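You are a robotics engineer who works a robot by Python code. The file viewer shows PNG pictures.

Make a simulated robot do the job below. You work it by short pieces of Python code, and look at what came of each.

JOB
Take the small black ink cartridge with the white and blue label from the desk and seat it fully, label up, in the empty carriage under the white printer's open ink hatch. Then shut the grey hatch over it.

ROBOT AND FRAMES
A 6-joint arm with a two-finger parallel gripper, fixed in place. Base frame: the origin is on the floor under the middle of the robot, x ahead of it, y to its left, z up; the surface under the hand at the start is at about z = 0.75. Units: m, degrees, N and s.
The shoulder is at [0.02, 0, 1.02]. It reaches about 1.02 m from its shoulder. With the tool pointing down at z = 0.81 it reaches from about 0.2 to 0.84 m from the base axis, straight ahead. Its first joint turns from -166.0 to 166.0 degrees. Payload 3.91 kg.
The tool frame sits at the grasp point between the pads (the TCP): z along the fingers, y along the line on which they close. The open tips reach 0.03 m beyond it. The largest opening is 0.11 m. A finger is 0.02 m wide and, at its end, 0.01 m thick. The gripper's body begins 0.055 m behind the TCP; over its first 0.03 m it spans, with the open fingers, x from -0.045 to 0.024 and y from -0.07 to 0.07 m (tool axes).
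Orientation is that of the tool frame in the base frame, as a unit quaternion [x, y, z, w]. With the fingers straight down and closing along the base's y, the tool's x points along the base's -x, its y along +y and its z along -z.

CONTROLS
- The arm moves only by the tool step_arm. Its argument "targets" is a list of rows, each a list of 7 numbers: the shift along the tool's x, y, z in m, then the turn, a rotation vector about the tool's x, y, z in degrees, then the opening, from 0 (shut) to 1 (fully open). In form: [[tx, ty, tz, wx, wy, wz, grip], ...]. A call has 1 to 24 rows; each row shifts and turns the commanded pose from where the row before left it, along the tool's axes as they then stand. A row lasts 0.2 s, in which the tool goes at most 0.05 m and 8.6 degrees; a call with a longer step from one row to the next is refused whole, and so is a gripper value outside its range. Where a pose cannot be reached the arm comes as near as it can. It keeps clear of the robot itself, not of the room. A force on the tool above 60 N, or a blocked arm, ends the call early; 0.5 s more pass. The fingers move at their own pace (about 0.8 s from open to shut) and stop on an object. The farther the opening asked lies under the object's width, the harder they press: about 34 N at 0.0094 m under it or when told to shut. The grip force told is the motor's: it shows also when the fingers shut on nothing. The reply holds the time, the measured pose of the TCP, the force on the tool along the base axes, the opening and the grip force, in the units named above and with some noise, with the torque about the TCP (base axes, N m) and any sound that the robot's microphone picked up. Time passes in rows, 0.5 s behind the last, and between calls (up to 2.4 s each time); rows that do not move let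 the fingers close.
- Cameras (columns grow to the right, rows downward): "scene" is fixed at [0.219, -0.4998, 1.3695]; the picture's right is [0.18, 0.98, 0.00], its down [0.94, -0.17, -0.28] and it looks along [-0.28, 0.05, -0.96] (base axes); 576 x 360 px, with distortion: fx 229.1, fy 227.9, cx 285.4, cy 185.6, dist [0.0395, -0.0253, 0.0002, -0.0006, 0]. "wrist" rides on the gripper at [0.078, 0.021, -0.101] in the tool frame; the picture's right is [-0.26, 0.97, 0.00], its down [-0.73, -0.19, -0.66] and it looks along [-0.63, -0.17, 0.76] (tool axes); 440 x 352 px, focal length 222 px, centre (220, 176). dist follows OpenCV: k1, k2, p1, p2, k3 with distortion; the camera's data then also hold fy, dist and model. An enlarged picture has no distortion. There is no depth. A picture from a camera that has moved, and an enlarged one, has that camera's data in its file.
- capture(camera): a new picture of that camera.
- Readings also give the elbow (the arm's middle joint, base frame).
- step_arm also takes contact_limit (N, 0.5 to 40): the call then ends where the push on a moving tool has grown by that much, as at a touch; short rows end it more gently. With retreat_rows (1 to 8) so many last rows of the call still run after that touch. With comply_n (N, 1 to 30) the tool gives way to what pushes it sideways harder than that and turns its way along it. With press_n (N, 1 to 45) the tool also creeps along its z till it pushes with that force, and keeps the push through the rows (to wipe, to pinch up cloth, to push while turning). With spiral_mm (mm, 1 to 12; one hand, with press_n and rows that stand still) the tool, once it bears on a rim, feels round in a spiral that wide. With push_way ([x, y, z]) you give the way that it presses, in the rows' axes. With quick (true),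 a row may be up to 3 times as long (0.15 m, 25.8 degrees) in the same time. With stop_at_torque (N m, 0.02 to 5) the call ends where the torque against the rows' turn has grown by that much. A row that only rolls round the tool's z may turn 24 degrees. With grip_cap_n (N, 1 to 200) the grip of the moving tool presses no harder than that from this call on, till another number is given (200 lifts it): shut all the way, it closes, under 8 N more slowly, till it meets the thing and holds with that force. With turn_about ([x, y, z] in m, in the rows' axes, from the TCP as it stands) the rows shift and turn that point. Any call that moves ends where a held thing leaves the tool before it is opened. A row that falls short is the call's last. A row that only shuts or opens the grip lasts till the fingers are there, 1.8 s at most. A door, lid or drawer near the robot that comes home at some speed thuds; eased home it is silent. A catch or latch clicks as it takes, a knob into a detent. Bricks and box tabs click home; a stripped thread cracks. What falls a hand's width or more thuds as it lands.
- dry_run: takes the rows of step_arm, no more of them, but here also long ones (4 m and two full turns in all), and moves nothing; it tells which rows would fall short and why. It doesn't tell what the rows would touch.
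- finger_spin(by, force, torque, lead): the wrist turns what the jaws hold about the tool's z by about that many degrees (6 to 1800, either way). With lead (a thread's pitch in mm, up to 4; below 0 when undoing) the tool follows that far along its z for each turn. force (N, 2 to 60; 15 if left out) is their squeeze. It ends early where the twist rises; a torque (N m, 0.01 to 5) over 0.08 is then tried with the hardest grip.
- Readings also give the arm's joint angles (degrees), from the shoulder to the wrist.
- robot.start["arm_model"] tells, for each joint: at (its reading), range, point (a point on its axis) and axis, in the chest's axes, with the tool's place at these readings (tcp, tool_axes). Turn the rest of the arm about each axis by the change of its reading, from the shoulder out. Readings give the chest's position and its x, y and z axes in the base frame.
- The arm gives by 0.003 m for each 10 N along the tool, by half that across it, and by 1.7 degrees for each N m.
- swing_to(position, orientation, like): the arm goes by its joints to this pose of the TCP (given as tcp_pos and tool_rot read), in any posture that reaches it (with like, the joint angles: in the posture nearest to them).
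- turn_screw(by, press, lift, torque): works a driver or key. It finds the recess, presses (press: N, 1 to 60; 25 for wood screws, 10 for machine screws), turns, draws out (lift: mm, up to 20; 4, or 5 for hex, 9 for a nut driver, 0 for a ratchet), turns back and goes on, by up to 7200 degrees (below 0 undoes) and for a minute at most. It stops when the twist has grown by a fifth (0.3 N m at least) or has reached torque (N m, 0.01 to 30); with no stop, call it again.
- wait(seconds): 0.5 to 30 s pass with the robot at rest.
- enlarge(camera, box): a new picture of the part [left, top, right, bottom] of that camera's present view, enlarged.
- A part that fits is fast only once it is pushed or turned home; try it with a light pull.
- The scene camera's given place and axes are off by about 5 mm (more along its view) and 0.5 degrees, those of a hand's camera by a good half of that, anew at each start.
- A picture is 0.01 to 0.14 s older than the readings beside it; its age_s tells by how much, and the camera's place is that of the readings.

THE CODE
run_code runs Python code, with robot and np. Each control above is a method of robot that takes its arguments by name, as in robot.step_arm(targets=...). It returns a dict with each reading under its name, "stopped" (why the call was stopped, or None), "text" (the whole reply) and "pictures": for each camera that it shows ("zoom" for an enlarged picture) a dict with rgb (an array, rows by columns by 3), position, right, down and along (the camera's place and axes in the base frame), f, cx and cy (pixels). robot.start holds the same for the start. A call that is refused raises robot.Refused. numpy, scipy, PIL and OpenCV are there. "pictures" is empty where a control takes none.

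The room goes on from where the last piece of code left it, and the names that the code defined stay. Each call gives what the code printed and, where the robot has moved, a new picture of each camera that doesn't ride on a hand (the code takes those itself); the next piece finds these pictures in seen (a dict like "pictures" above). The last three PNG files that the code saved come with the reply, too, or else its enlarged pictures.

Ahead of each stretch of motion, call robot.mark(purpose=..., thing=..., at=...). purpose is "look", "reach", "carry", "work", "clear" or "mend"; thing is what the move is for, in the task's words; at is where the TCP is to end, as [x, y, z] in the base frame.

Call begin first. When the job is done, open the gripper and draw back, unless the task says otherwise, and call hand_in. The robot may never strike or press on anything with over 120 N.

Request:
begin()

```text
The code runs in /workdir/runs/start0.
time_s: 0.0
tcp_pos: [0.0491, -0.4143, 1.0889]
tool_rot: [0.0, 1.0, -0.001, 0.001]
ft_force: [0.4, -0.5, 0.0]
torque: [-0.01, -0.01, 0.03]
finger_gap: 0.1101
gripper_force: 0.0
joint angles: [86.0, 9.7, 0.0, 97.2, 0.0, 73.0, -86.1]
elbow: [0.0253, -0.0407, 1.4411]
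chest position: [-0.0006, -0.0005, 1.0206]
chest axes: [[1.0, 0.0, 0.0], [0.0, 1.0, 0.0], [0.0, 0.0, 1.0]]
at 0 s; pictures: scene
```

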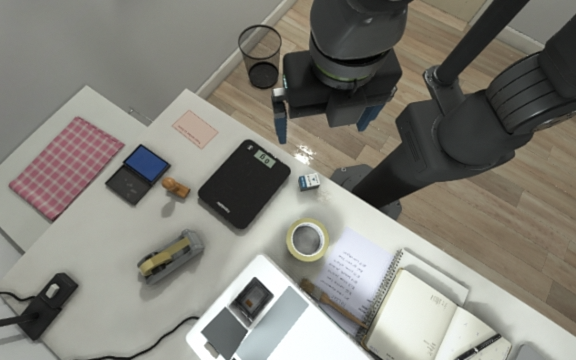

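```python
print(robot.start.keys())
print(robot.start['text'])
print(robot.start['arm_model'])
for k,v in robot.start['pictures'].items():
    print(k,{a:b for a,b in v.items() if a!='rgb'})
from PIL import Image
def save(p,name,s=1):
    im=Image.fromarray(p['rgb'])
    if s!=1: im=im.resize((int(im.width*s),int(im.height*s)),Image.LANCZOS)
    im.save(name)
r=robot.capture(camera='wrist'); w0=r['pictures']['wrist']; save(w0,'w0.png',2)
print({a:b for a,b in w0.items() if a!='rgb'})
r=robot.enlarge(camera='scene',box=[170,240,370,360]); z0=r['pictures']['zoom']; save(z0,'z0.png')
print(z0['rgb'].shape,{a:b for a,b in z0.items() if a!='rgb'})
r=robot.enlarge(camera='scene',box=[278,160,342,204]); z1=r['pictures']['zoom']; save(z1,'z1.png')
```

```text
dict_keys(['stopped', 'text', 'time_s', 'tcp_pos', 'tool_rot', 'ft_force', 'torque', 'finger_gap', 'gripper_force', 'joint angles', 'elbow', 'chest position', 'chest axes', 'pictures', 'arm_model'])
time_s: 0.0
tcp_pos: [0.0491, -0.4143, 1.0889]
tool_rot: [0.0, 1.0, -0.001, 0.001]
ft_force: [0.4, -0.5, 0.0]
torque: [-0.01, -0.01, 0.03]
finger_gap: 0.1101
gripper_force: 0.0
joint angles: [86.0, 9.7, 0.0, 97.2, 0.0, 73.0, -86.1]
elbow: [0.0253, -0.0407, 1.4411]
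chest position: [-0.0006, -0.0005, 1.0206]
chest axes: [[1.0, 0.0, 0.0], [0.0, 1.0, 0.0], [0.0, 0.0, 1.0]]
{'at': [86.02, 9.71, 0.0, 97.24, 0.01, 72.99, -86.06], 'range': [[-164.0, 164.0], [-84.0, 118.0], [0.0, 0.0], [2.0, 152.0], [-164.0, 164.0], [-115.0, 115.0], [-172.0, 172.0]], 'point': [[0.02, 0.0, -0.17], [0.02, 0.0, 0.0], [0.0215, -0.0212, 0.1242], [0.0229, -0.0412, 0.419], [0.0308, -0.1546, 0.353], [0.0488, -0.4142, 0.2737], [0.0488, -0.4142, 0.2037]], 'axis': [[0.0, 0.0, -1.0], [0.9976, 0.0694, 0.0], [0.0, 0.0, 0.0], [0.9976, 0.0694, 0.0], [0.0664, -0.9543, -0.2915], [0.9976, 0.0693, 0.0002], [0.0002, -0.001, -1.0]], 'slides': [False, False, False, False, False, False, False], 'tcp': [0.0489, -0.4144, 0.0687], 'tool_axes': [[-1.0, -0.0007, -0.0002], [-0.0007, 1.0, -0.001], [0.0002, -0.001, -1.0]]}
scene {'position': array([ 0.219 , -0.4998,  1.3695]), 'right': array([0.1815, 0.9834, 0.    ]), 'down': array([ 0.9434, -0.1741, -0.2823]), 'along': array([-0.2776,  0.0512, -0.9593]), 'f': 229.1, 'cx': 285.4, 'cy': 185.6, 'fy': 227.9, 'dist': array([ 0.0395, -0.0253,  0.0002, -0.0006,  0.    ]), 'model': 'radial', 'age_s': 0.053}
wrist {'position': array([-0.0271, -0.3928,  1.1901]), 'right': array([ 0.2582,  0.9661, -0.0018]), 'down': array([ 0.7301, -0.1939,  0.6553]), 'along': array([ 0.6327, -0.1705, -0.7554]), 'f': 221.6, 'cx': 220.0, 'cy': 176.0, 'age_s': 0.045}
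{'position': array([-0.0271, -0.3928,  1.1901]), 'right': array([ 0.2582,  0.9661, -0.0018]), 'down': array([ 0.7301, -0.1939,  0.6553]), 'along': array([ 0.6327, -0.1705, -0.7554]), 'f': 221.6, 'cx': 220.0, 'cy': 176.0, 'age_s': 0.045}
(358, 576, 3) {'position': array([ 0.219 , -0.4998,  1.3695]), 'right': array([0.1815, 0.9834, 0.    ]), 'down': array([ 0.9434, -0.1741, -0.2823]), 'along': array([-0.2776,  0.0512, -0.9593]), 'f': 665.8, 'cx': 331.6, 'cy': -150.5, 'age_s': 0.053}
at 0 s; pictures: w0.png, z0.png, z1.png
```

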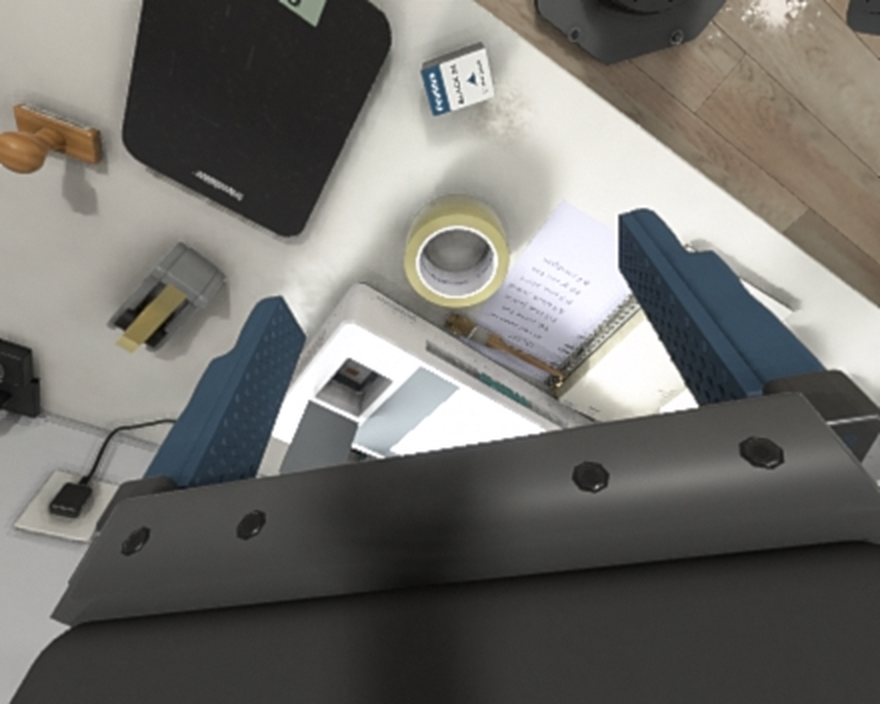

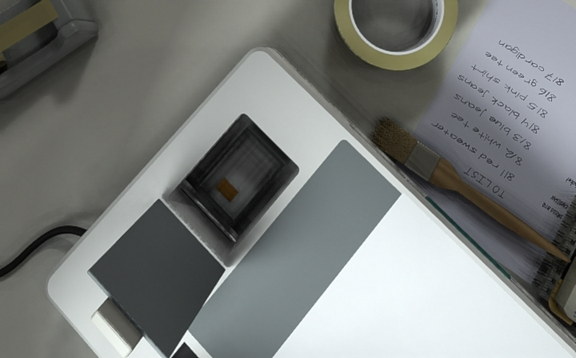

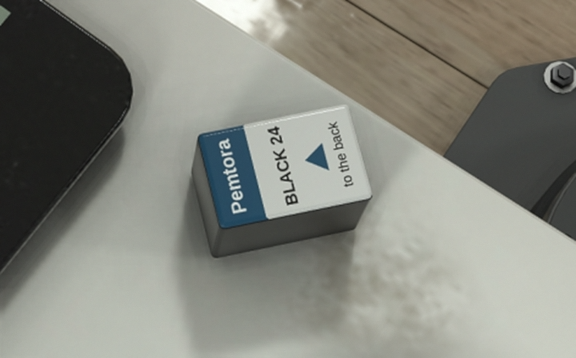

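```python
r=robot.enlarge(camera='scene',box=[220,268,286,334]); z2=r['pictures']['zoom']; save(z2,'z2.png',2)
print(z2['rgb'].shape,{a:b for a,b in z2.items() if a!='rgb'})
r=robot.enlarge(camera='scene',box=[180,290,270,360]); z3=r['pictures']['zoom']; save(z3,'z3.png',2)
print(z3['rgb'].shape,{a:b for a,b in z3.items() if a!='rgb'})
r=robot.enlarge(camera='wrist',box=[130,160,220,240]); z4=r['pictures']['zoom']; save(z4,'z4.png',2)
print(z4['rgb'].shape,{a:b for a,b in z4.items() if a!='rgb'})
```

```text
(358, 576, 3) {'position': array([ 0.219 , -0.4998,  1.3695]), 'right': array([0.1815, 0.9834, 0.    ]), 'down': array([ 0.9434, -0.1741, -0.2823]), 'along': array([-0.2776,  0.0512, -0.9593]), 'f': 1259.4, 'cx': 464.4, 'cy': -451.9, 'age_s': 0.053}
(358, 576, 3) {'position': array([ 0.219 , -0.4998,  1.3695]), 'right': array([0.1815, 0.9834, 0.    ]), 'down': array([ 0.9434, -0.1741, -0.2823]), 'along': array([-0.2776,  0.0512, -0.9593]), 'f': 1187.1, 'cx': 596.5, 'cy': -536.7, 'age_s': 0.053}
(352, 440, 3) {'position': array([-0.0271, -0.3928,  1.1901]), 'right': array([ 0.2582,  0.9661, -0.0018]), 'down': array([ 0.7301, -0.1939,  0.6553]), 'along': array([ 0.6327, -0.1705, -0.7554]), 'f': 974.9, 'cx': 418.0, 'cy': 70.4, 'age_s': 0.045}
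at 0 s; pictures: z2.png, z3.png, z4.png
```

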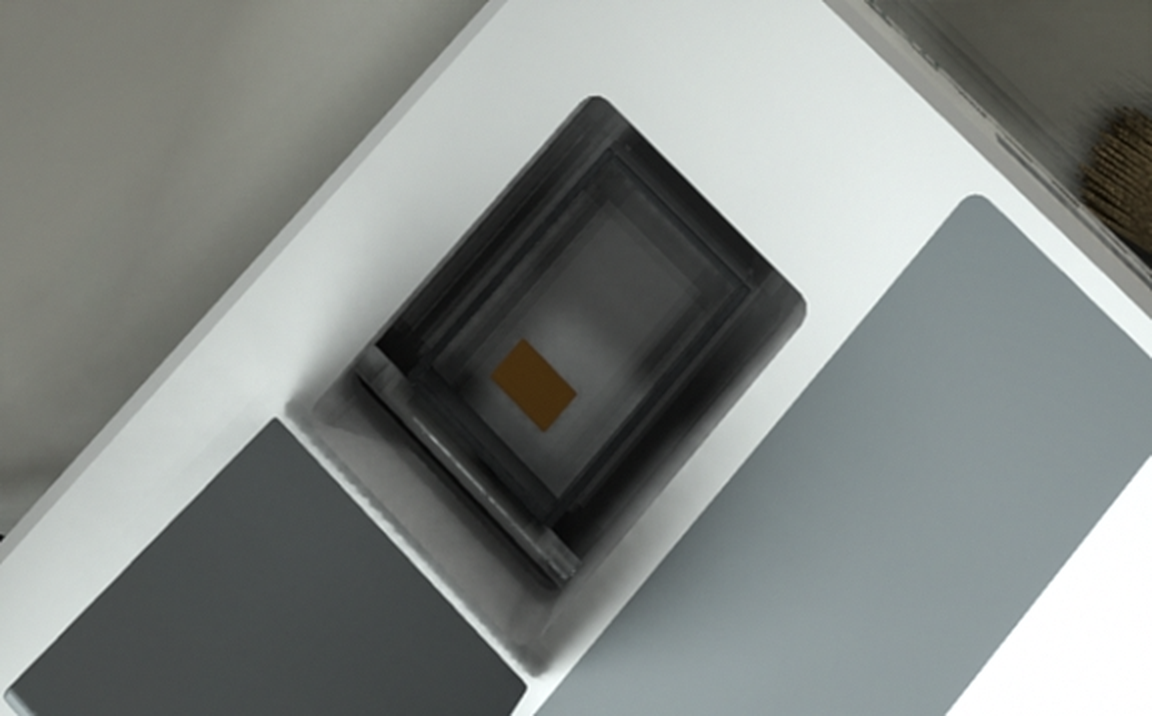

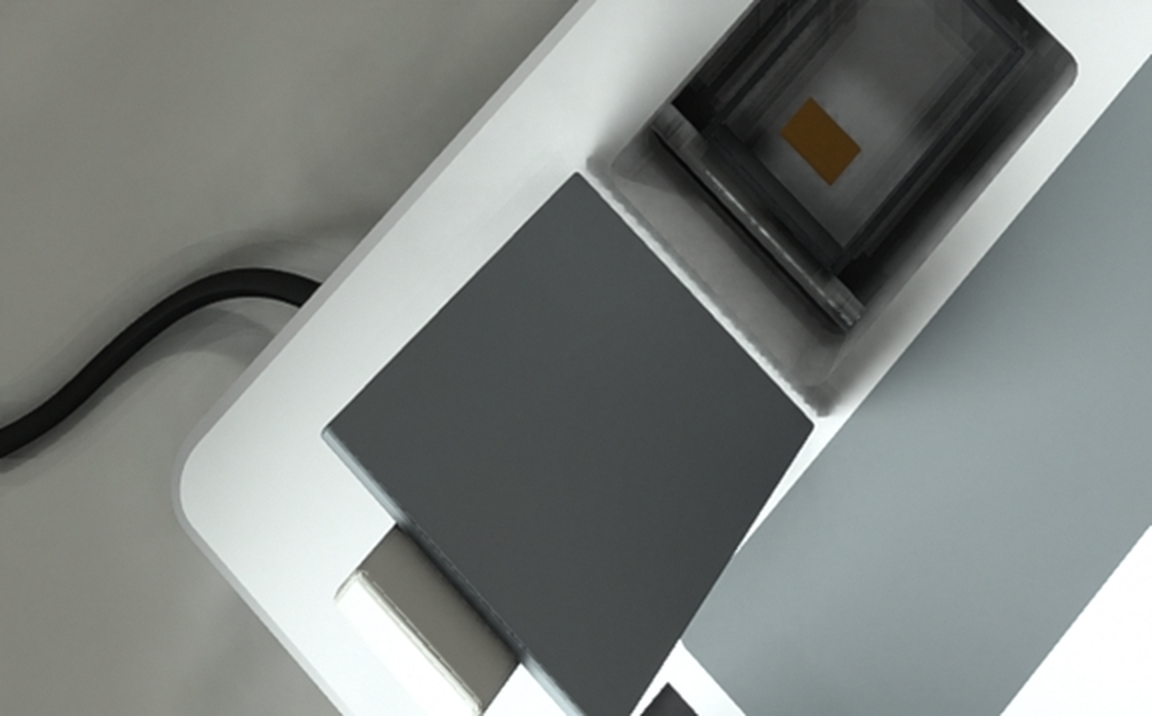

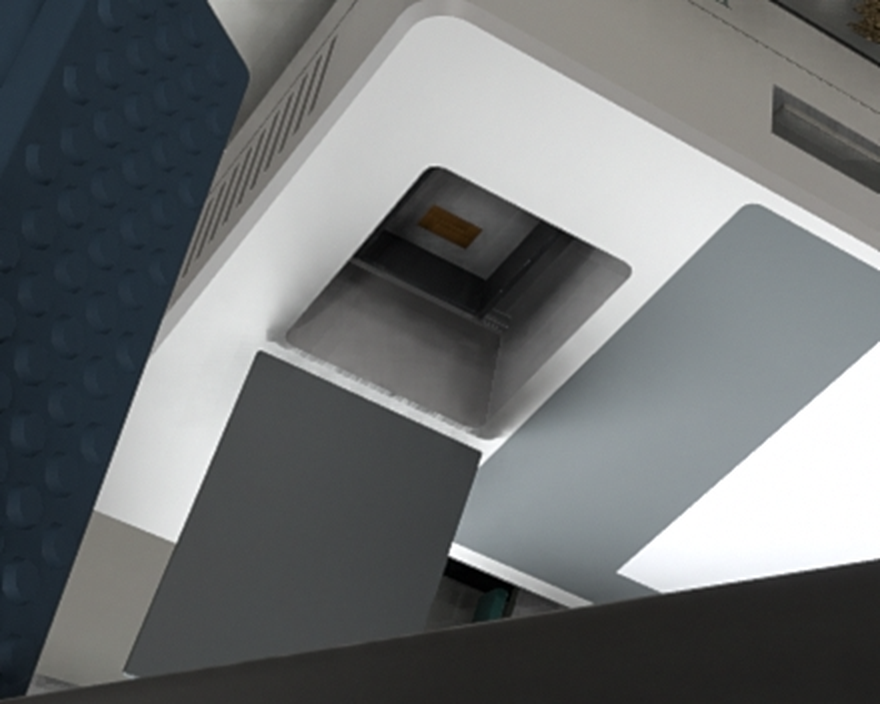

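```python
np.set_printoptions(precision=4,suppress=True)
import cv2
def ray(p,u,v,s=1):
    u=(u+0.5)/s-0.5; v=(v+0.5)/s-0.5
    x=(u-p['cx'])/p['f']; y=(v-p['cy'])/p.get('fy',p['f'])
    if 'dist' in p:
        x,y=cv2.undistortPoints(np.array([[[x,y]]],float),np.eye(3),np.array(p['dist']))[0,0]
    d=x*np.array(p['right'])+y*np.array(p['down'])+np.array(p['along'])
    return np.array(p['position']),d/np.linalg.norm(d)
def tri(*rs):
    A=np.zeros((3,3));b=np.zeros(3)
    for o,d in rs:
        M=np.eye(3)-np.outer(d,d);A+=M;b+=M@o
    X=np.linalg.solve(A,b)
    return X,[round(float(np.linalg.norm(np.cross(X-o,d))),4) for o,d in rs]
def onz(r,z):
    o,d=r; return o+d*(z-o[2])/d[2]
def proj(p,X,s=1):
    X=np.array(X)-p['position']; z=X@p['along']
    return ((np.array([X@p['right']/z*p['f']+p['cx'],X@p['down']/z*p.get('fy',p['f'])+p['cy']]))+0.5)*s-0.5
for n,a,b in [('A',(595,93),(435,163)),('B',(810,307),(636,268)),('C',(540,680),(487,440)),('D',(283,408),(283,342)),
  ('o1',(524,338),(435,205)),('o2',(578,395),(483,229)),('o3',(544,432),(466,249)),('o4',(489,375),(417,224)),('glass',(975,193),(752,203))]:
    print(n,tri(ray(z2,*a,2),ray(z4,*b,2)))
for n,a,b in [('H1',(577,172),(260,351)),('H2',(815,426),(482,452)),('T1',(322,433),(124,673))]:
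    print(n,tri(ray(z3,*a,2),ray(z4,*b,2)))
r=robot.enlarge(camera='wrist',box=[195,10,265,66]); z5=r['pictures']['zoom']; save(z5,'z5.png',2)
save(z1,'z1.png',2)
```

```text
A (array([ 0.2556, -0.5732,  0.8297]), [0.0014, 0.0014])
B (array([ 0.302 , -0.537 ,  0.8305]), [0.0018, 0.0018])
C (array([ 0.3555, -0.5985,  0.831 ]), [0.001, 0.001])
D (array([ 0.3016, -0.638 ,  0.8327]), [0.0037, 0.0037])
o1 (array([ 0.3035, -0.6005,  0.7875]), [0.0016, 0.0016])
o2 (array([ 0.3163, -0.5912,  0.7867]), [0.0014, 0.0014])
o3 (array([ 0.322 , -0.5988,  0.7872]), [0.0017, 0.0017])
o4 (array([ 0.3092, -0.6087,  0.7871]), [0.0017, 0.0017])
glass (array([ 0.2875, -0.5014,  0.8307]), [0.0019, 0.0019])
H1 (array([ 0.3015, -0.6412,  0.8354]), [0.0012, 0.0012])
H2 (array([ 0.3553, -0.5997,  0.8352]), [0.0014, 0.0014])
T1 (array([ 0.3201, -0.6653,  0.9187]), [0.0009, 0.0009])
at 0 s; pictures: z5.png, z1.png
```

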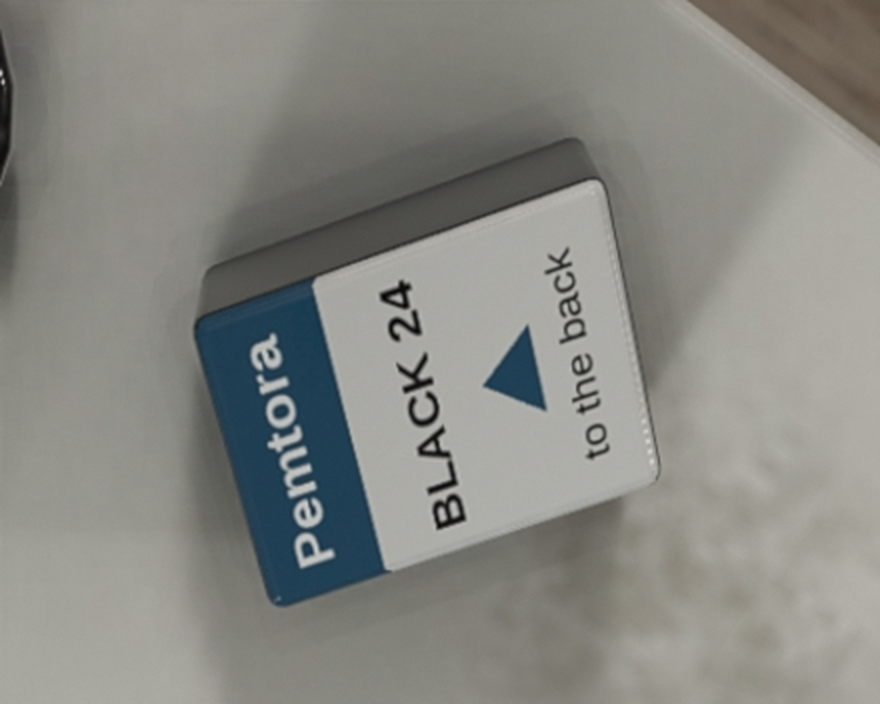

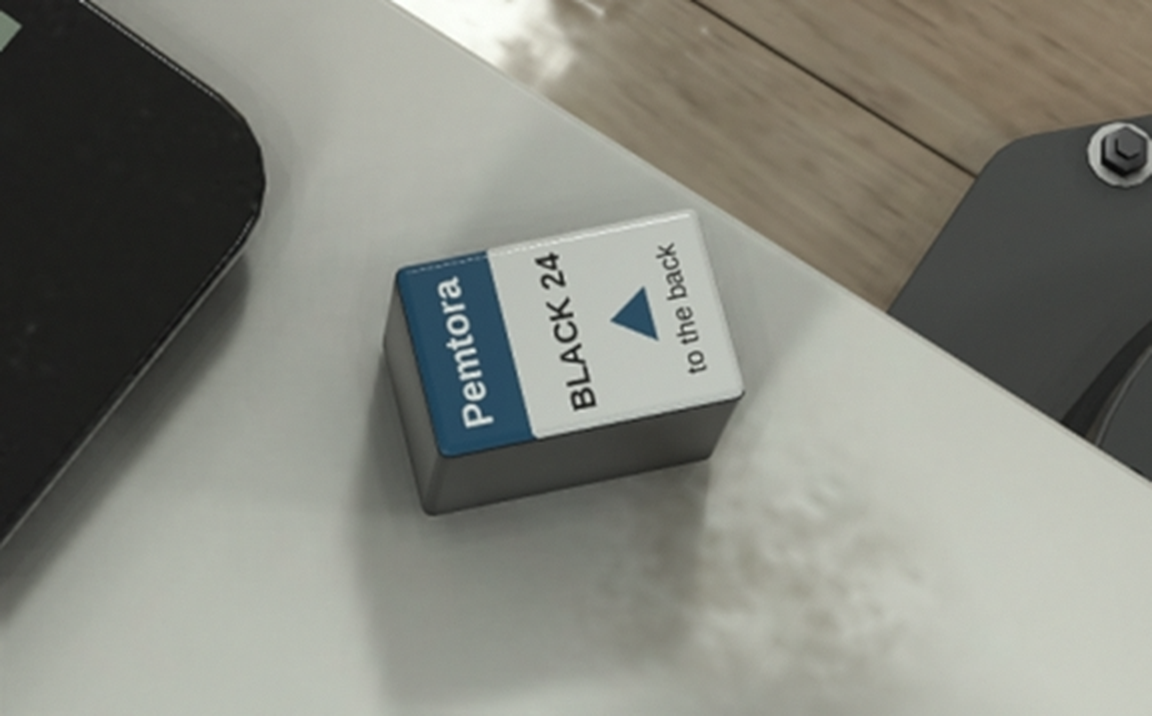

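```python
C={}
for n,a,b in [('c1',(394,268),(193,319)),('c2',(696,208),(604,176)),('c3',(746,397),(663,477)),('c4',(441,459),(273,609)),
  ('tip',(610,320),(482,386)),('t2',(644,286),(529,324)),('t3',(658,340),(547,412)),('b1',(487,250),(313,278)),('b2',(533,438),(387,571))]:
    C[n]=tri(ray(z1,*a,2),ray(z5,*b,2)); print(n,C[n])
for a,b in [('c1','c2'),('c2','c3'),('c3','c4'),('c4','c1')]:
    d=C[b][0]-C[a][0]; print(a,b,np.linalg.norm(d),np.degrees(np.arctan2(d[1],d[0])))
# bottom corners
def height(r,X):
    o,d=r; t=((X[:2]-o[:2])@d[:2])/(d[:2]@d[:2]); return o+t*d
print(height(ray(z1,426,518,2),onz(ray(z1,441,459,2),0.787)), height(ray(z1,711,460,2),onz(ray(z1,746,397,2),0.787)))
print(height(ray(z5,203,268,2),onz(ray(z5,193,319,2),0.787)), height(ray(z5,582,136,2),onz(ray(z5,604,176,2),0.787)))
# brightened carriage
def bright(p,name,g=0.5,s=2,box=None):
    a=(255*(p['rgb']/255.)**g).astype(np.uint8)
    im=Image.fromarray(a); im=im.resize((im.width*s,im.height*s),Image.BICUBIC)
    if box: im=im.crop(box)
    im.save(name)
acc=[]
for i in range(8):
    z=robot.enlarge(camera='scene',box=[228,272,280,328])['pictures']['zoom']; acc.append(z['rgb'].astype(float))
z6=dict(z); z6['rgb']=np.mean(acc,0); print({a:b for a,b in z6.items() if a!='rgb'})
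a=np.clip(z6['rgb']*2.4,0,255).astype(np.uint8); Image.fromarray(a).resize((576*3,358*3),Image.BICUBIC).save('z6.png')
acc=[]
for i in range(8):
    z=robot.enlarge(camera='wrist',box=[150,172,202,214])['pictures']['zoom']; acc.append(z['rgb'].astype(float))
z7=dict(z); z7['rgb']=np.mean(acc,0); print({a:b for a,b in z7.items() if a!='rgb'})
a=np.clip(z7['rgb']*2.4,0,255).astype(np.uint8); Image.fromarray(a).resize((440*3,352*3),Image.BICUBIC).save('z7.png')
```

```text
c1 (array([ 0.0283, -0.426 ,  0.7748]), [0.0016, 0.0016])
c2 (array([ 0.0269, -0.3729,  0.7745]), [0.0019, 0.0019])
c3 (array([ 0.0612, -0.3719,  0.7745]), [0.0021, 0.0021])
c4 (array([ 0.0629, -0.4251,  0.776 ]), [0.0016, 0.0016])
tip (array([ 0.0446, -0.3923,  0.7771]), [0.0017, 0.0017])
t2 (array([ 0.0395, -0.3851,  0.7765]), [0.0018, 0.0018])
t3 (array([ 0.0495, -0.385 ,  0.7772]), [0.0019, 0.0019])
b1 (array([ 0.028, -0.41 ,  0.775]), [0.0015, 0.0015])
b2 (array([ 0.0622, -0.4092,  0.7766]), [0.0017, 0.0017])
c1 c2 0.053076617078372676 91.47690432161795
c2 c3 0.034281838727783204 1.6900466799485554
c3 c4 0.053169892106861544 -88.15961234251002
c4 c1 0.03464203028531374 -178.4307492083753
[ 0.0652 -0.4279  0.7494] [ 0.0636 -0.3769  0.7482]
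[ 0.0272 -0.4237  0.7481] [ 0.0259 -0.3717  0.7491]
{'position': array([ 0.219 , -0.4998,  1.3695]), 'right': array([0.1815, 0.9834, 0.    ]), 'down': array([ 0.9434, -0.1741, -0.2823]), 'along': array([-0.2776,  0.0512, -0.9593]), 'f': 1485.8, 'cx': 489.9, 'cy': -559.4, 'age_s': 0.053}
{'position': array([-0.0271, -0.3928,  1.1901]), 'right': array([ 0.2582,  0.9661, -0.0018]), 'down': array([ 0.7301, -0.1939,  0.6553]), 'along': array([ 0.6327, -0.1705, -0.7554]), 'f': 1857.0, 'cx': 588.8, 'cy': 33.5, 'age_s': 0.045}
at 0 s; pictures: z6.png, z7.png
```

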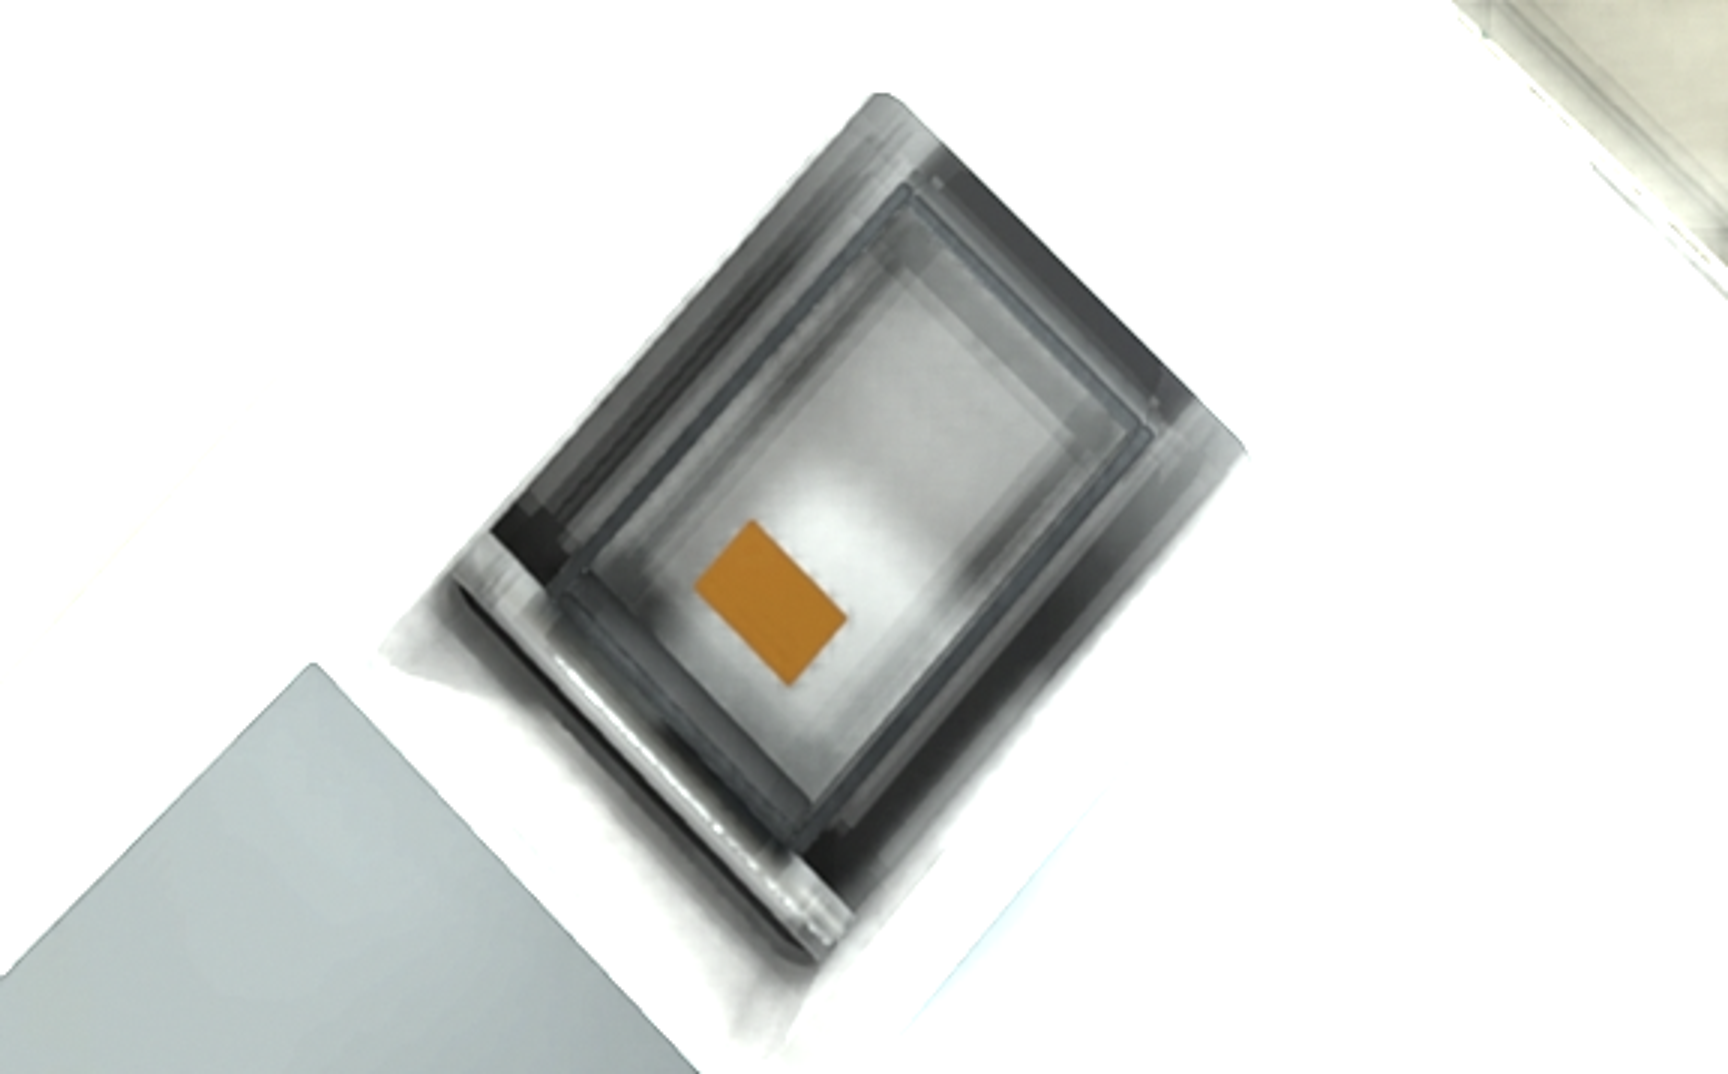

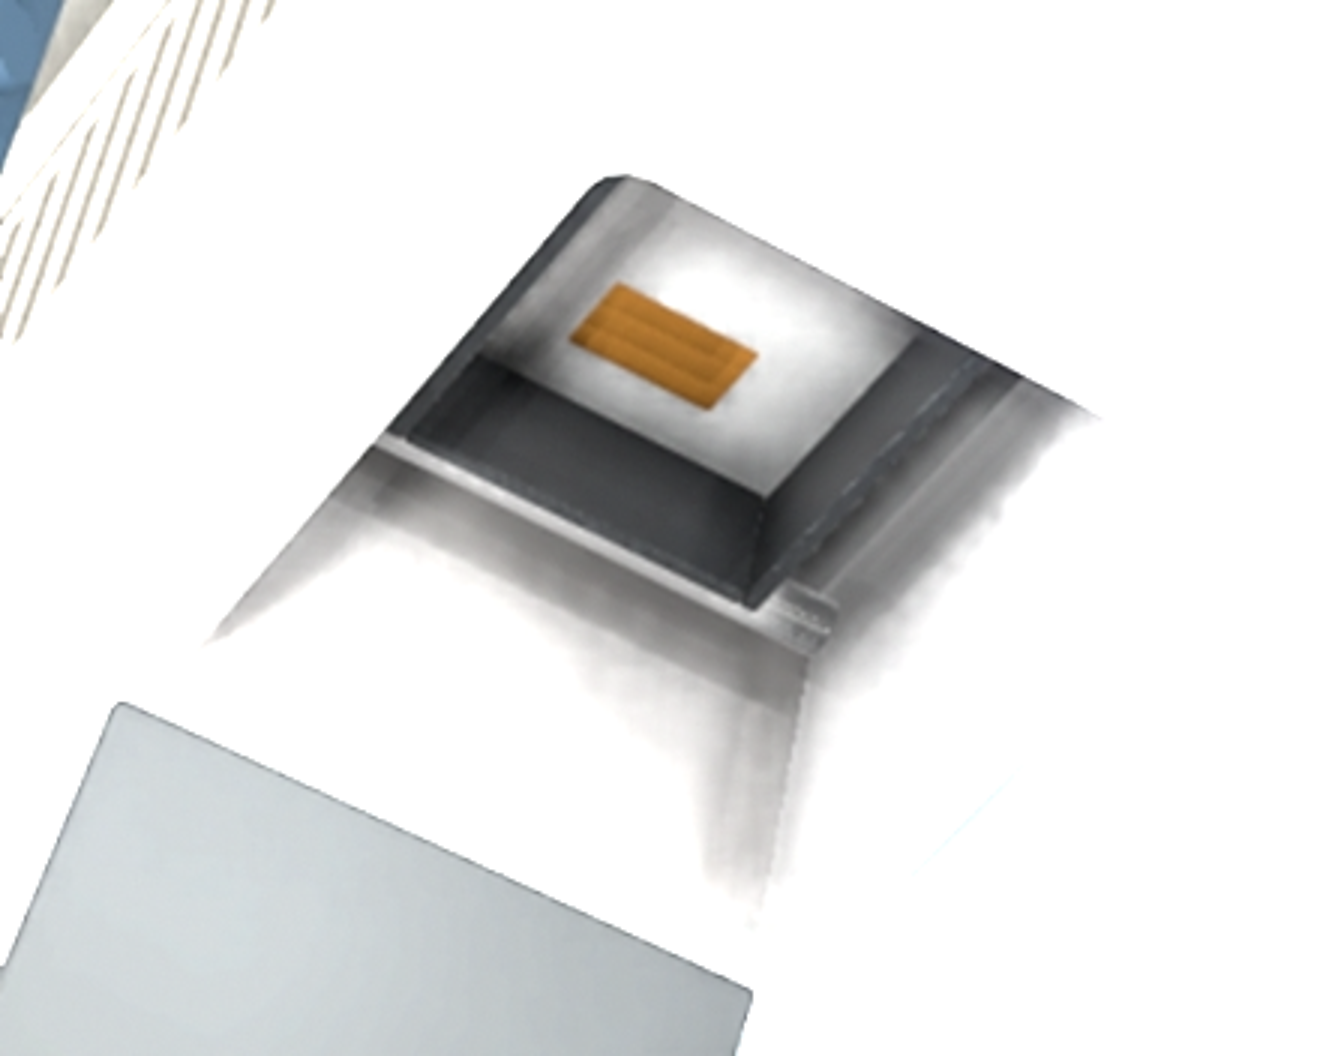

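```python
for n,a,b in [('f_back1',(590,570),(480,352)),('f_back2',(812,800),(765,497)),('rim_in1',(568,595),(408,437)),('rim_in2',(797,832),(750,595)),('rim_out2',(797,853),(752,610)),
  ('o1',(752,519),(619,281)),('o2',(848,618),(759,354)),('o3',(790,687),(710,411)),('o4',(694,587),(568,339))]:
    print(n,tri(ray(z6,*a,3),ray(z7,*b,3)))
def rect(P):
    P=np.array(P); 
    for i in range(4):
        d=P[(i+1)%4]-P[i]; print('  ',P[i],round(np.linalg.norm(d),4),round(np.degrees(np.arctan2(d[1],d[0])),1))
    print('  centre',P.mean(0))
for z in (0.80,):
    rect([onz(ray(z6,*a,3),z) for a in [(912,203),(1135,425),(797,832),(568,595)]])
    rect([onz(ray(z6,*a,3),z) for a in [(905,183),(1155,435),(797,853),(548,595)]])
rect([onz(ray(z2,*a,2),0.831) for a in [(595,88),(815,308),(540,684),(280,408)]])
rect([onz(ray(z4,*a,2),0.831) for a in [(432,161),(638,267),(490,443),(281,342)]])
```

```text
f_back1 (array([ 0.3058, -0.6181,  0.79  ]), [0.0035, 0.0035])
f_back2 (array([ 0.3343, -0.5976,  0.7881]), [0.0018, 0.0018])
rim_in1 (array([ 0.3052, -0.6205,  0.8022]), [0.0012, 0.0012])
rim_in2 (array([ 0.3345, -0.5974,  0.8017]), [0.0018, 0.0018])
rim_out2 (array([ 0.3366, -0.5978,  0.8018]), [0.0017, 0.0017])
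o1 (array([ 0.3035, -0.6007,  0.7871]), [0.0016, 0.0016])
o2 (array([ 0.316 , -0.591 ,  0.7873]), [0.0016, 0.0016])
o3 (array([ 0.3221, -0.5987,  0.7874]), [0.0017, 0.0017])
o4 (array([ 0.3094, -0.6086,  0.7872]), [0.0015, 0.0015])
   [ 0.2705 -0.5766  0.8   ] 0.0361 37.7
   [ 0.2991 -0.5545  0.8   ] 0.0569 -52.0
   [ 0.3341 -0.5993  0.8   ] 0.0369 -142.1
   [ 0.305 -0.622  0.8  ] 0.0569 127.2
  centre [ 0.3022 -0.5881  0.8   ]
   [ 0.2682 -0.5771  0.8   ] 0.0407 37.4
   [ 0.3006 -0.5524  0.8   ] 0.0592 -53.0
   [ 0.3362 -0.5996  0.8   ] 0.0401 -142.1
   [ 0.3046 -0.6243  0.8   ] 0.0595 127.6
  centre [ 0.3024 -0.5884  0.8   ]
   [ 0.254  -0.5742  0.831 ] 0.0599 37.5
   [ 0.3015 -0.5377  0.831 ] 0.0822 -48.7
   [ 0.3558 -0.5995  0.831 ] 0.0702 -142.3
   [ 0.3002 -0.6424  0.831 ] 0.0824 124.1
  centre [ 0.3029 -0.5884  0.831 ]
   [ 0.2543 -0.5717  0.831 ] 0.0605 37.9
   [ 0.302  -0.5345  0.831 ] 0.0836 -48.6
   [ 0.3573 -0.5973  0.831 ] 0.0658 -143.8
   [ 0.3042 -0.6361  0.831 ] 0.0814 127.8
  centre [ 0.3045 -0.5849  0.831 ]
at 0 s; pictures: none, as the robot has not moved
```

```python
def zoom(cam,box,n=1):
    acc=[]
    for i in range(n):
        z=robot.enlarge(camera=cam,box=box)['pictures']['zoom']; acc.append(z['rgb'].astype(float))
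    z=dict(z); z['rgb']=np.mean(acc,0).astype(np.uint8); return z
f1=zoom('scene',[255,78,325,150],3); bright(f1,'f1.png',0.6)
f2=zoom('scene',[335,78,405,150],3); bright(f2,'f2.png',0.6)
f3=zoom('wrist',[60,135,200,260],3); bright(f3,'f3.png',0.6)
```

```text
at 0 s; pictures: f1.png, f2.png, f3.png
```

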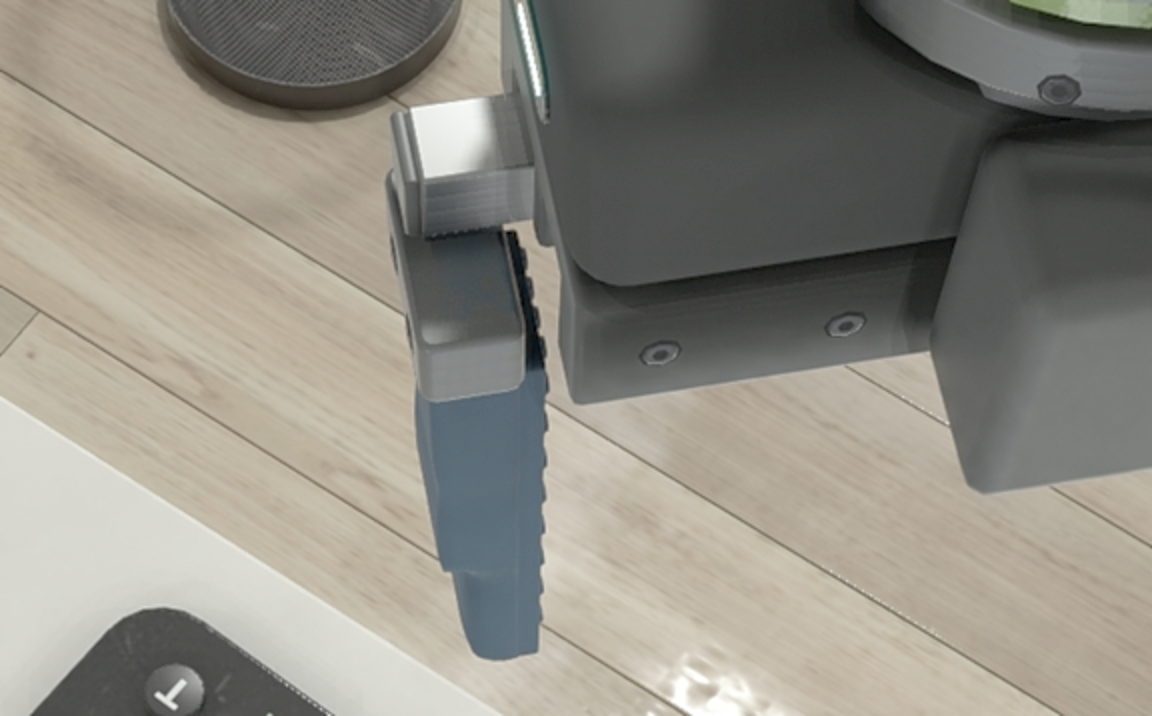

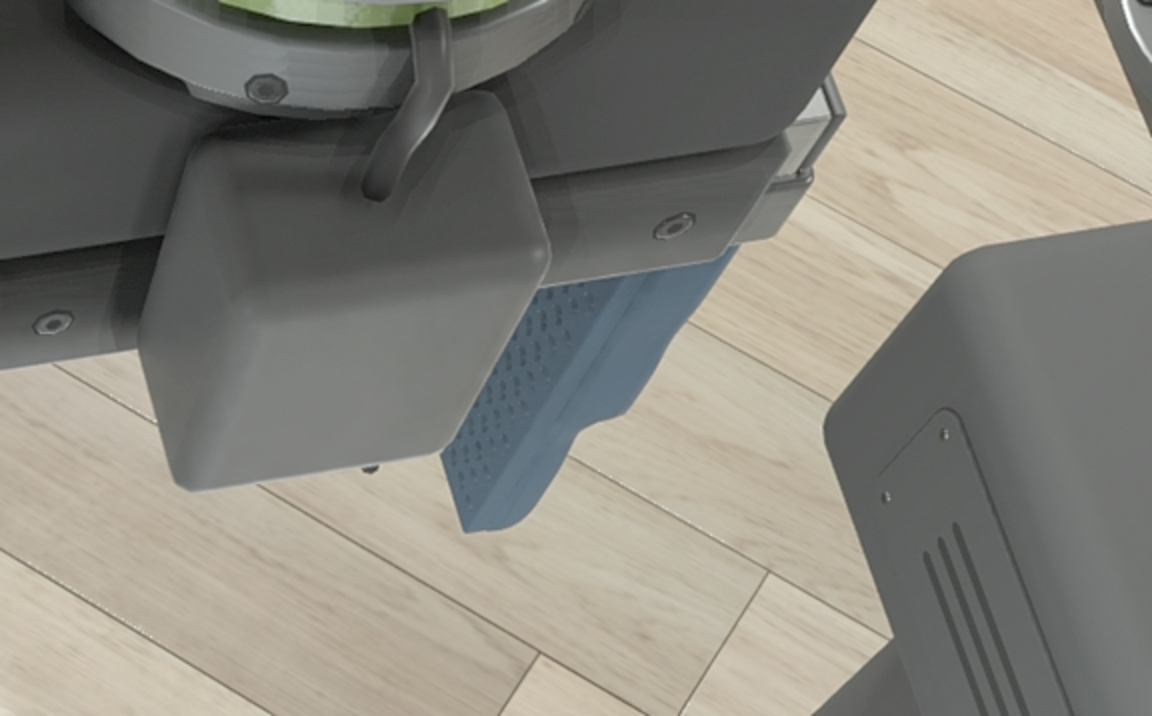

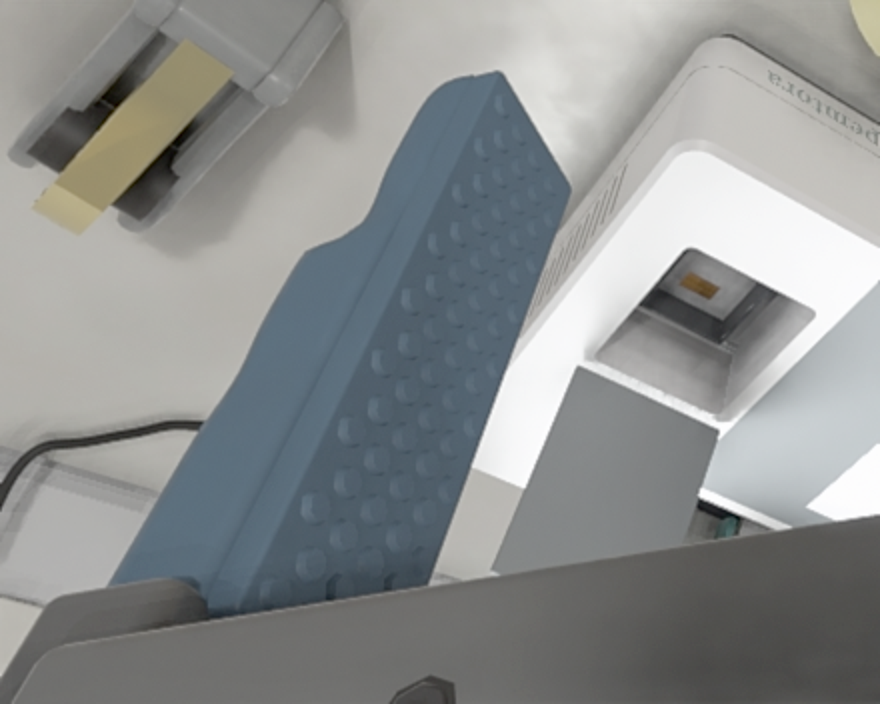

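```python
from scipy.spatial.transform import Rotation as Rot
P0=np.array(robot.start['tcp_pos']); R0=Rot.from_quat(robot.start['tool_rot']).as_matrix()
def totool(r,P=P0,R=R0):
    o,d=r; return R.T@(o-P),R.T@d
def onax(r,ax,val):
    o,d=r; return o+d*(val-o[ax])/d[ax]
print('wrist inner corners', onax(totool(ray(f3,499,70,2)),1,-0.055), onax(totool(ray(f3,572,187,2)),1,-0.055), onax(totool(ray(f3,238,614,2)),1,-0.055),onax(totool(ray(f3,430,584,2)),1,-0.055))
for a in [(499,70),(470,75),(440,87),(420,112),(385,175),(365,222),(305,252),(235,380),(200,430),(112,584),(238,614)]:
    print(a,onax(totool(ray(f3,*a,2)),0,0.010))
print('scene')
for a in [(538,652),(500,660),(470,648),(452,573),(441,568),(428,480),(418,400),(545,375)]:
    print(a,onax(totool(ray(f1,*a,2)),0,-0.010))
for a in [(466,532),(500,529),(525,515),(580,430),(625,413),(685,325),(738,248)]:
    print(a,onax(totool(ray(f2,*a,2)),0,-0.010))
f4=zoom('wrist',[290,90,430,215],3); bright(f4,'f4.png',0.6)
h1=zoom('scene',[190,320,250,360],3); bright(h1,'h1.png',0.8)
```

```text
wrist inner corners [ 0.007  -0.055   0.0294] [-0.0129 -0.055   0.0301] [ 0.0065 -0.055  -0.0468] [-0.0133 -0.055  -0.0315]
(499, 70) [ 0.01   -0.0517  0.0237]
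(470, 75) [ 0.01   -0.0557  0.0242]
(440, 87) [ 0.01   -0.0593  0.023 ]
(420, 112) [ 0.01   -0.0603  0.0182]
(385, 175) [ 0.01   -0.0603  0.0063]
(365, 222) [ 0.01   -0.0595 -0.0019]
(305, 252) [ 0.01   -0.0653 -0.0049]
(235, 380) [ 0.01   -0.0647 -0.0229]
(200, 430) [ 0.01   -0.0654 -0.0287]
(112, 584) [ 0.01   -0.0651 -0.0446]
(238, 614) [ 0.01   -0.0512 -0.0496]
scene
(538, 652) [-0.01   -0.0547  0.041 ]
(500, 660) [-0.01   -0.0607  0.0416]
(470, 648) [-0.01   -0.0653  0.0359]
(452, 573) [-0.01   -0.0673  0.0122]
(441, 568) [-0.01   -0.0688  0.0103]
(428, 480) [-0.01   -0.0697 -0.0133]
(418, 400) [-0.01   -0.0702 -0.032 ]
(545, 375) [-0.01   -0.0542 -0.033 ]
(466, 532) [-0.01    0.0609  0.0418]
(500, 529) [-0.01    0.0667  0.0427]
(525, 515) [-0.01    0.0697  0.0394]
(580, 430) [-0.01    0.0698  0.0153]
(625, 413) [-0.01    0.0756  0.0124]
(685, 325) [-0.01    0.0758 -0.009 ]
(738, 248) [-0.01    0.076  -0.0257]
at 0 s; pictures: f4.png, h1.png
```

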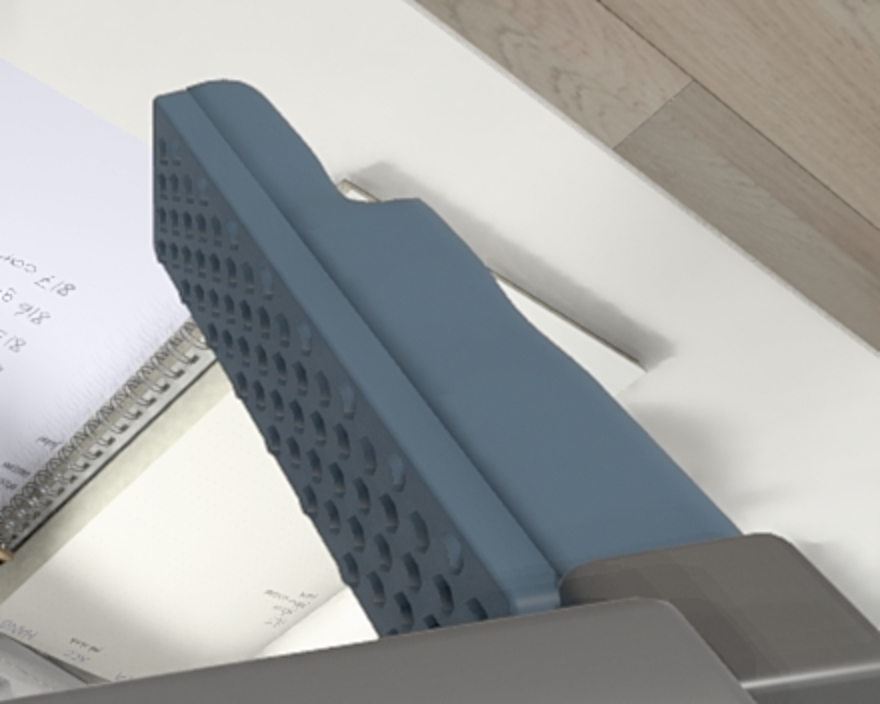

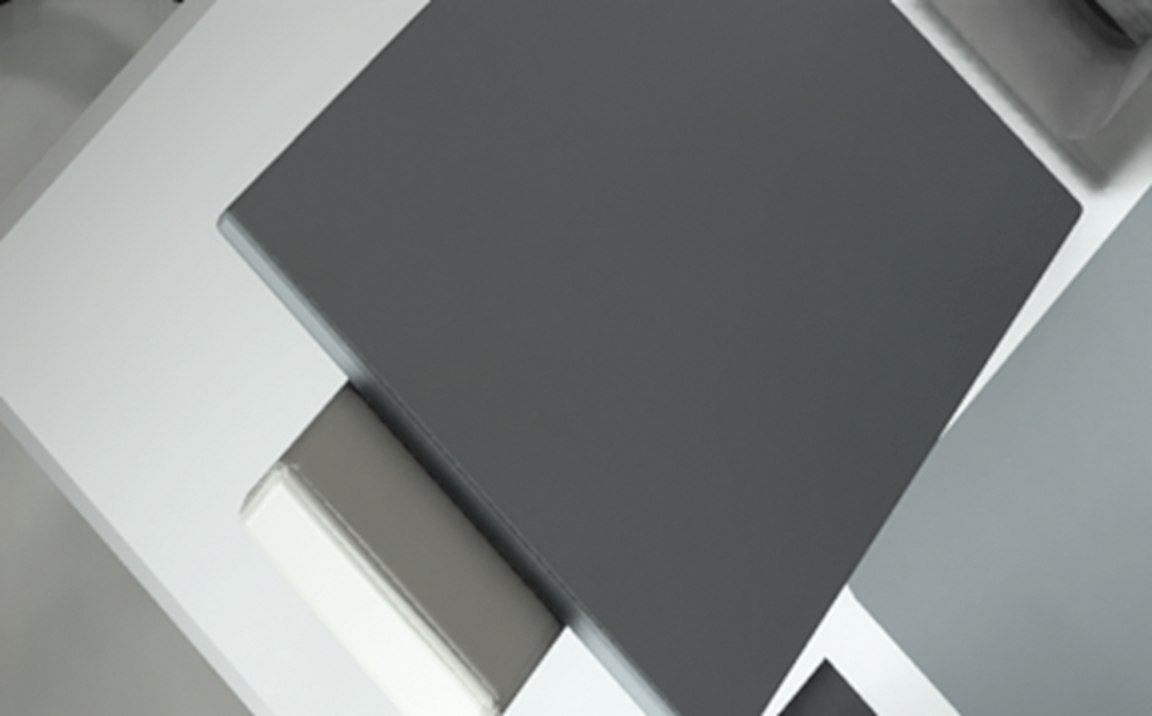

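```python
from scipy.optimize import least_squares
obs=[(f3,(499,70),(0.01,-0.055,0.03)),(f3,(572,187),(-0.01,-0.055,0.03)),(f4,(154,98),(0.01,0.055,0.03)),(f4,(155,255),(-0.01,0.055,0.03))]
def res(x):
    out=[]
    for p,uv,X in obs:
        o,d=totool(ray(p,*uv,2)); o=o+x[:3]; d=Rot.from_rotvec(x[3:6]).apply(d)
        X=np.array(X); X[1]+=np.sign(X[1])*x[6]
        out+=list(np.cross(X-o,d)/0.0002)
    return np.r_[out,x[:3]/0.003,x[3:6]/0.005,x[6]/0.0007]
s=least_squares(res,np.zeros(7)); print(s.x, res(s.x)[:12])
camcal=s.x[:6].copy()
def cray(p,u,v,s,P,R,cal=None):
    cal=camcal if cal is None else cal
    o,d=totool(ray(p,u,v,s),P,R); o=o+cal[:3]; d=Rot.from_rotvec(cal[3:6]).apply(d)
    return P+R@o,R@d
rect([onz(cray(z5,*b,2,P0,R0),0.777) for b in [(193,319),(604,176),(663,477),(273,609)]])

def Rdown(head,pitch=0):
    # tool x heading (deg), z down; pitch about tool y
    h=np.radians(head); x=np.array([np.cos(h),np.sin(h),0]); z=np.array([0,0,-1.]); y=np.cross(z,x)
    return np.c_[x,y,z]@Rot.from_euler('y',pitch,degrees=True).as_matrix()
def rows_from(P,R,poses):
    rows=[]
    for p,r,g in poses:
        t=R.T@(p-P); w=Rot.from_matrix(R.T@r).as_rotvec(degrees=True)
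        rows.append([*map(float,t),*map(float,w),float(g)]); P,R=p,r
    return rows
def ease(n):
    t=np.arange(1,n+1)/n; return 0.5*t+0.5*(t*t*(3-2*t))
def line(P,R,g0,p,r,g1,n):
    w=Rot.from_matrix(R.T@r).as_rotvec()
    return [(P+(np.array(p)-P)*s,R@Rot.from_rotvec(w*s).as_matrix(),g0+(g1-g0)*s) for s in ease(n)]
b=np.array([np.cos(np.radians(-52.3)),np.sin(np.radians(-52.3)),0])
poses=[(np.array([0.046,-0.399,0.85]),Rdown(91.7),0.5),(np.array([0.046,-0.399,0.798]),Rdown(91.7),0.5),(np.array([0.046,-0.399,0.92]),Rdown(91.7),0.5),(np.array([0.303,-0.587,0.92]),Rdown(127.7),0.5),(np.array([0.303,-0.587,0.835]),Rdown(127.7),0.5),(np.array([0.303,-0.587,0.96])+b*0.12,Rdown(127.7),0.5)]
print(robot.dry_run(targets=rows_from(P0,R0,poses))['text'])
```

```text
[ 0.0022 -0.0021  0.0026  0.0042 -0.0014 -0.0024  0.0014] [ 0.9201 -1.2706 -0.258  -0.7793  1.6595  0.4395  0.0197 -0.3536  0.1126
 -0.328  -0.0944 -0.1973]
   [ 0.0267 -0.428   0.777 ] 0.0529 91.6
   [ 0.0252 -0.3751  0.777 ] 0.0339 2.1
   [ 0.0591 -0.3739  0.777 ] 0.0532 -87.7
   [ 0.0612 -0.427   0.777 ] 0.0345 -178.4
  centre [ 0.0431 -0.401   0.777 ]
every row is in reach
at 0 s; pictures: scene
```

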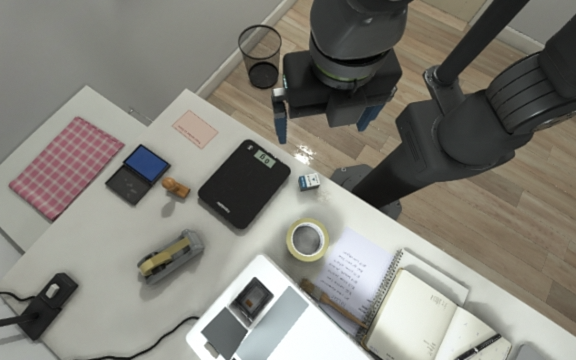

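```python
state={'P':P0.copy(),'R':R0.copy(),'g':1.0}
def pose(r): return np.array(r['tcp_pos']),Rot.from_quat(r['tool_rot']).as_matrix()
def run(poses,**k):
    rows=rows_from(state['P'],state['R'],poses)
    r=robot.step_arm(targets=rows,**k)
    print(r['text'])
    state['P'],state['R'],state['g']=poses[-1]
    if r['stopped']:
        state['P'],state['R']=pose(r)
    state['last']=r
    Pm,Rm=pose(r); print('err',Pm-poses[-1][0],Rot.from_matrix(Rm@poses[-1][1].T).as_rotvec(degrees=True))
    return r
tgt=np.array([0.044,-0.400,0.835])
robot.mark(purpose='reach',thing='black ink cartridge',at=tgt.tolist())
r=run(line(P0,R0,1.0,tgt,Rdown(91.8),0.5,14))
c=robot.capture(camera='wrist'); w1=c['pictures']['wrist']; save(w1,'w1.png',2); P1,R1=pose(r)
print(c['text']); print({a:b for a,b in w1.items() if a!='rgb'})
print(proj(w1,[0.044,-0.40,0.777]))
```

```text
time_s: 3.5
tcp_pos: [0.0434, -0.4, 0.8365]
tool_rot: [0.694, 0.72, -0.002, -0.001]
ft_force: [0.7, -0.2, 0.7]
torque: [0.0, 0.01, 0.0]
finger_gap: 0.0598
gripper_force: 0.0
joint angles: [86.6, 32.9, 0.0, 113.4, -0.5, 33.7, 1.8]
elbow: [0.0311, -0.2021, 1.3868]
joints allow a turn about the tool's z of: [170.0, -170.0]
chest position: [-0.0006, -0.0005, 1.0206]
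chest axes: [[1.0, 0.0, 0.0], [0.0, 1.0, 0.0], [0.0, 0.0, 1.0]]
err [-0.0006  0.      0.0015] [-0.0848  0.2418  0.3068]
taken
{'position': array([ 0.062 , -0.3197,  0.937 ]), 'right': array([ 0.9748, -0.2229, -0.0038]), 'down': array([-0.1652, -0.7338,  0.659 ]), 'along': array([-0.1497, -0.6417, -0.7522]), 'f': 221.6, 'cx': 220.0, 'cy': 176.0, 'age_s': 0.027}
[221.2192 120.7289]
at 4 s; pictures: scene, w1.png
```

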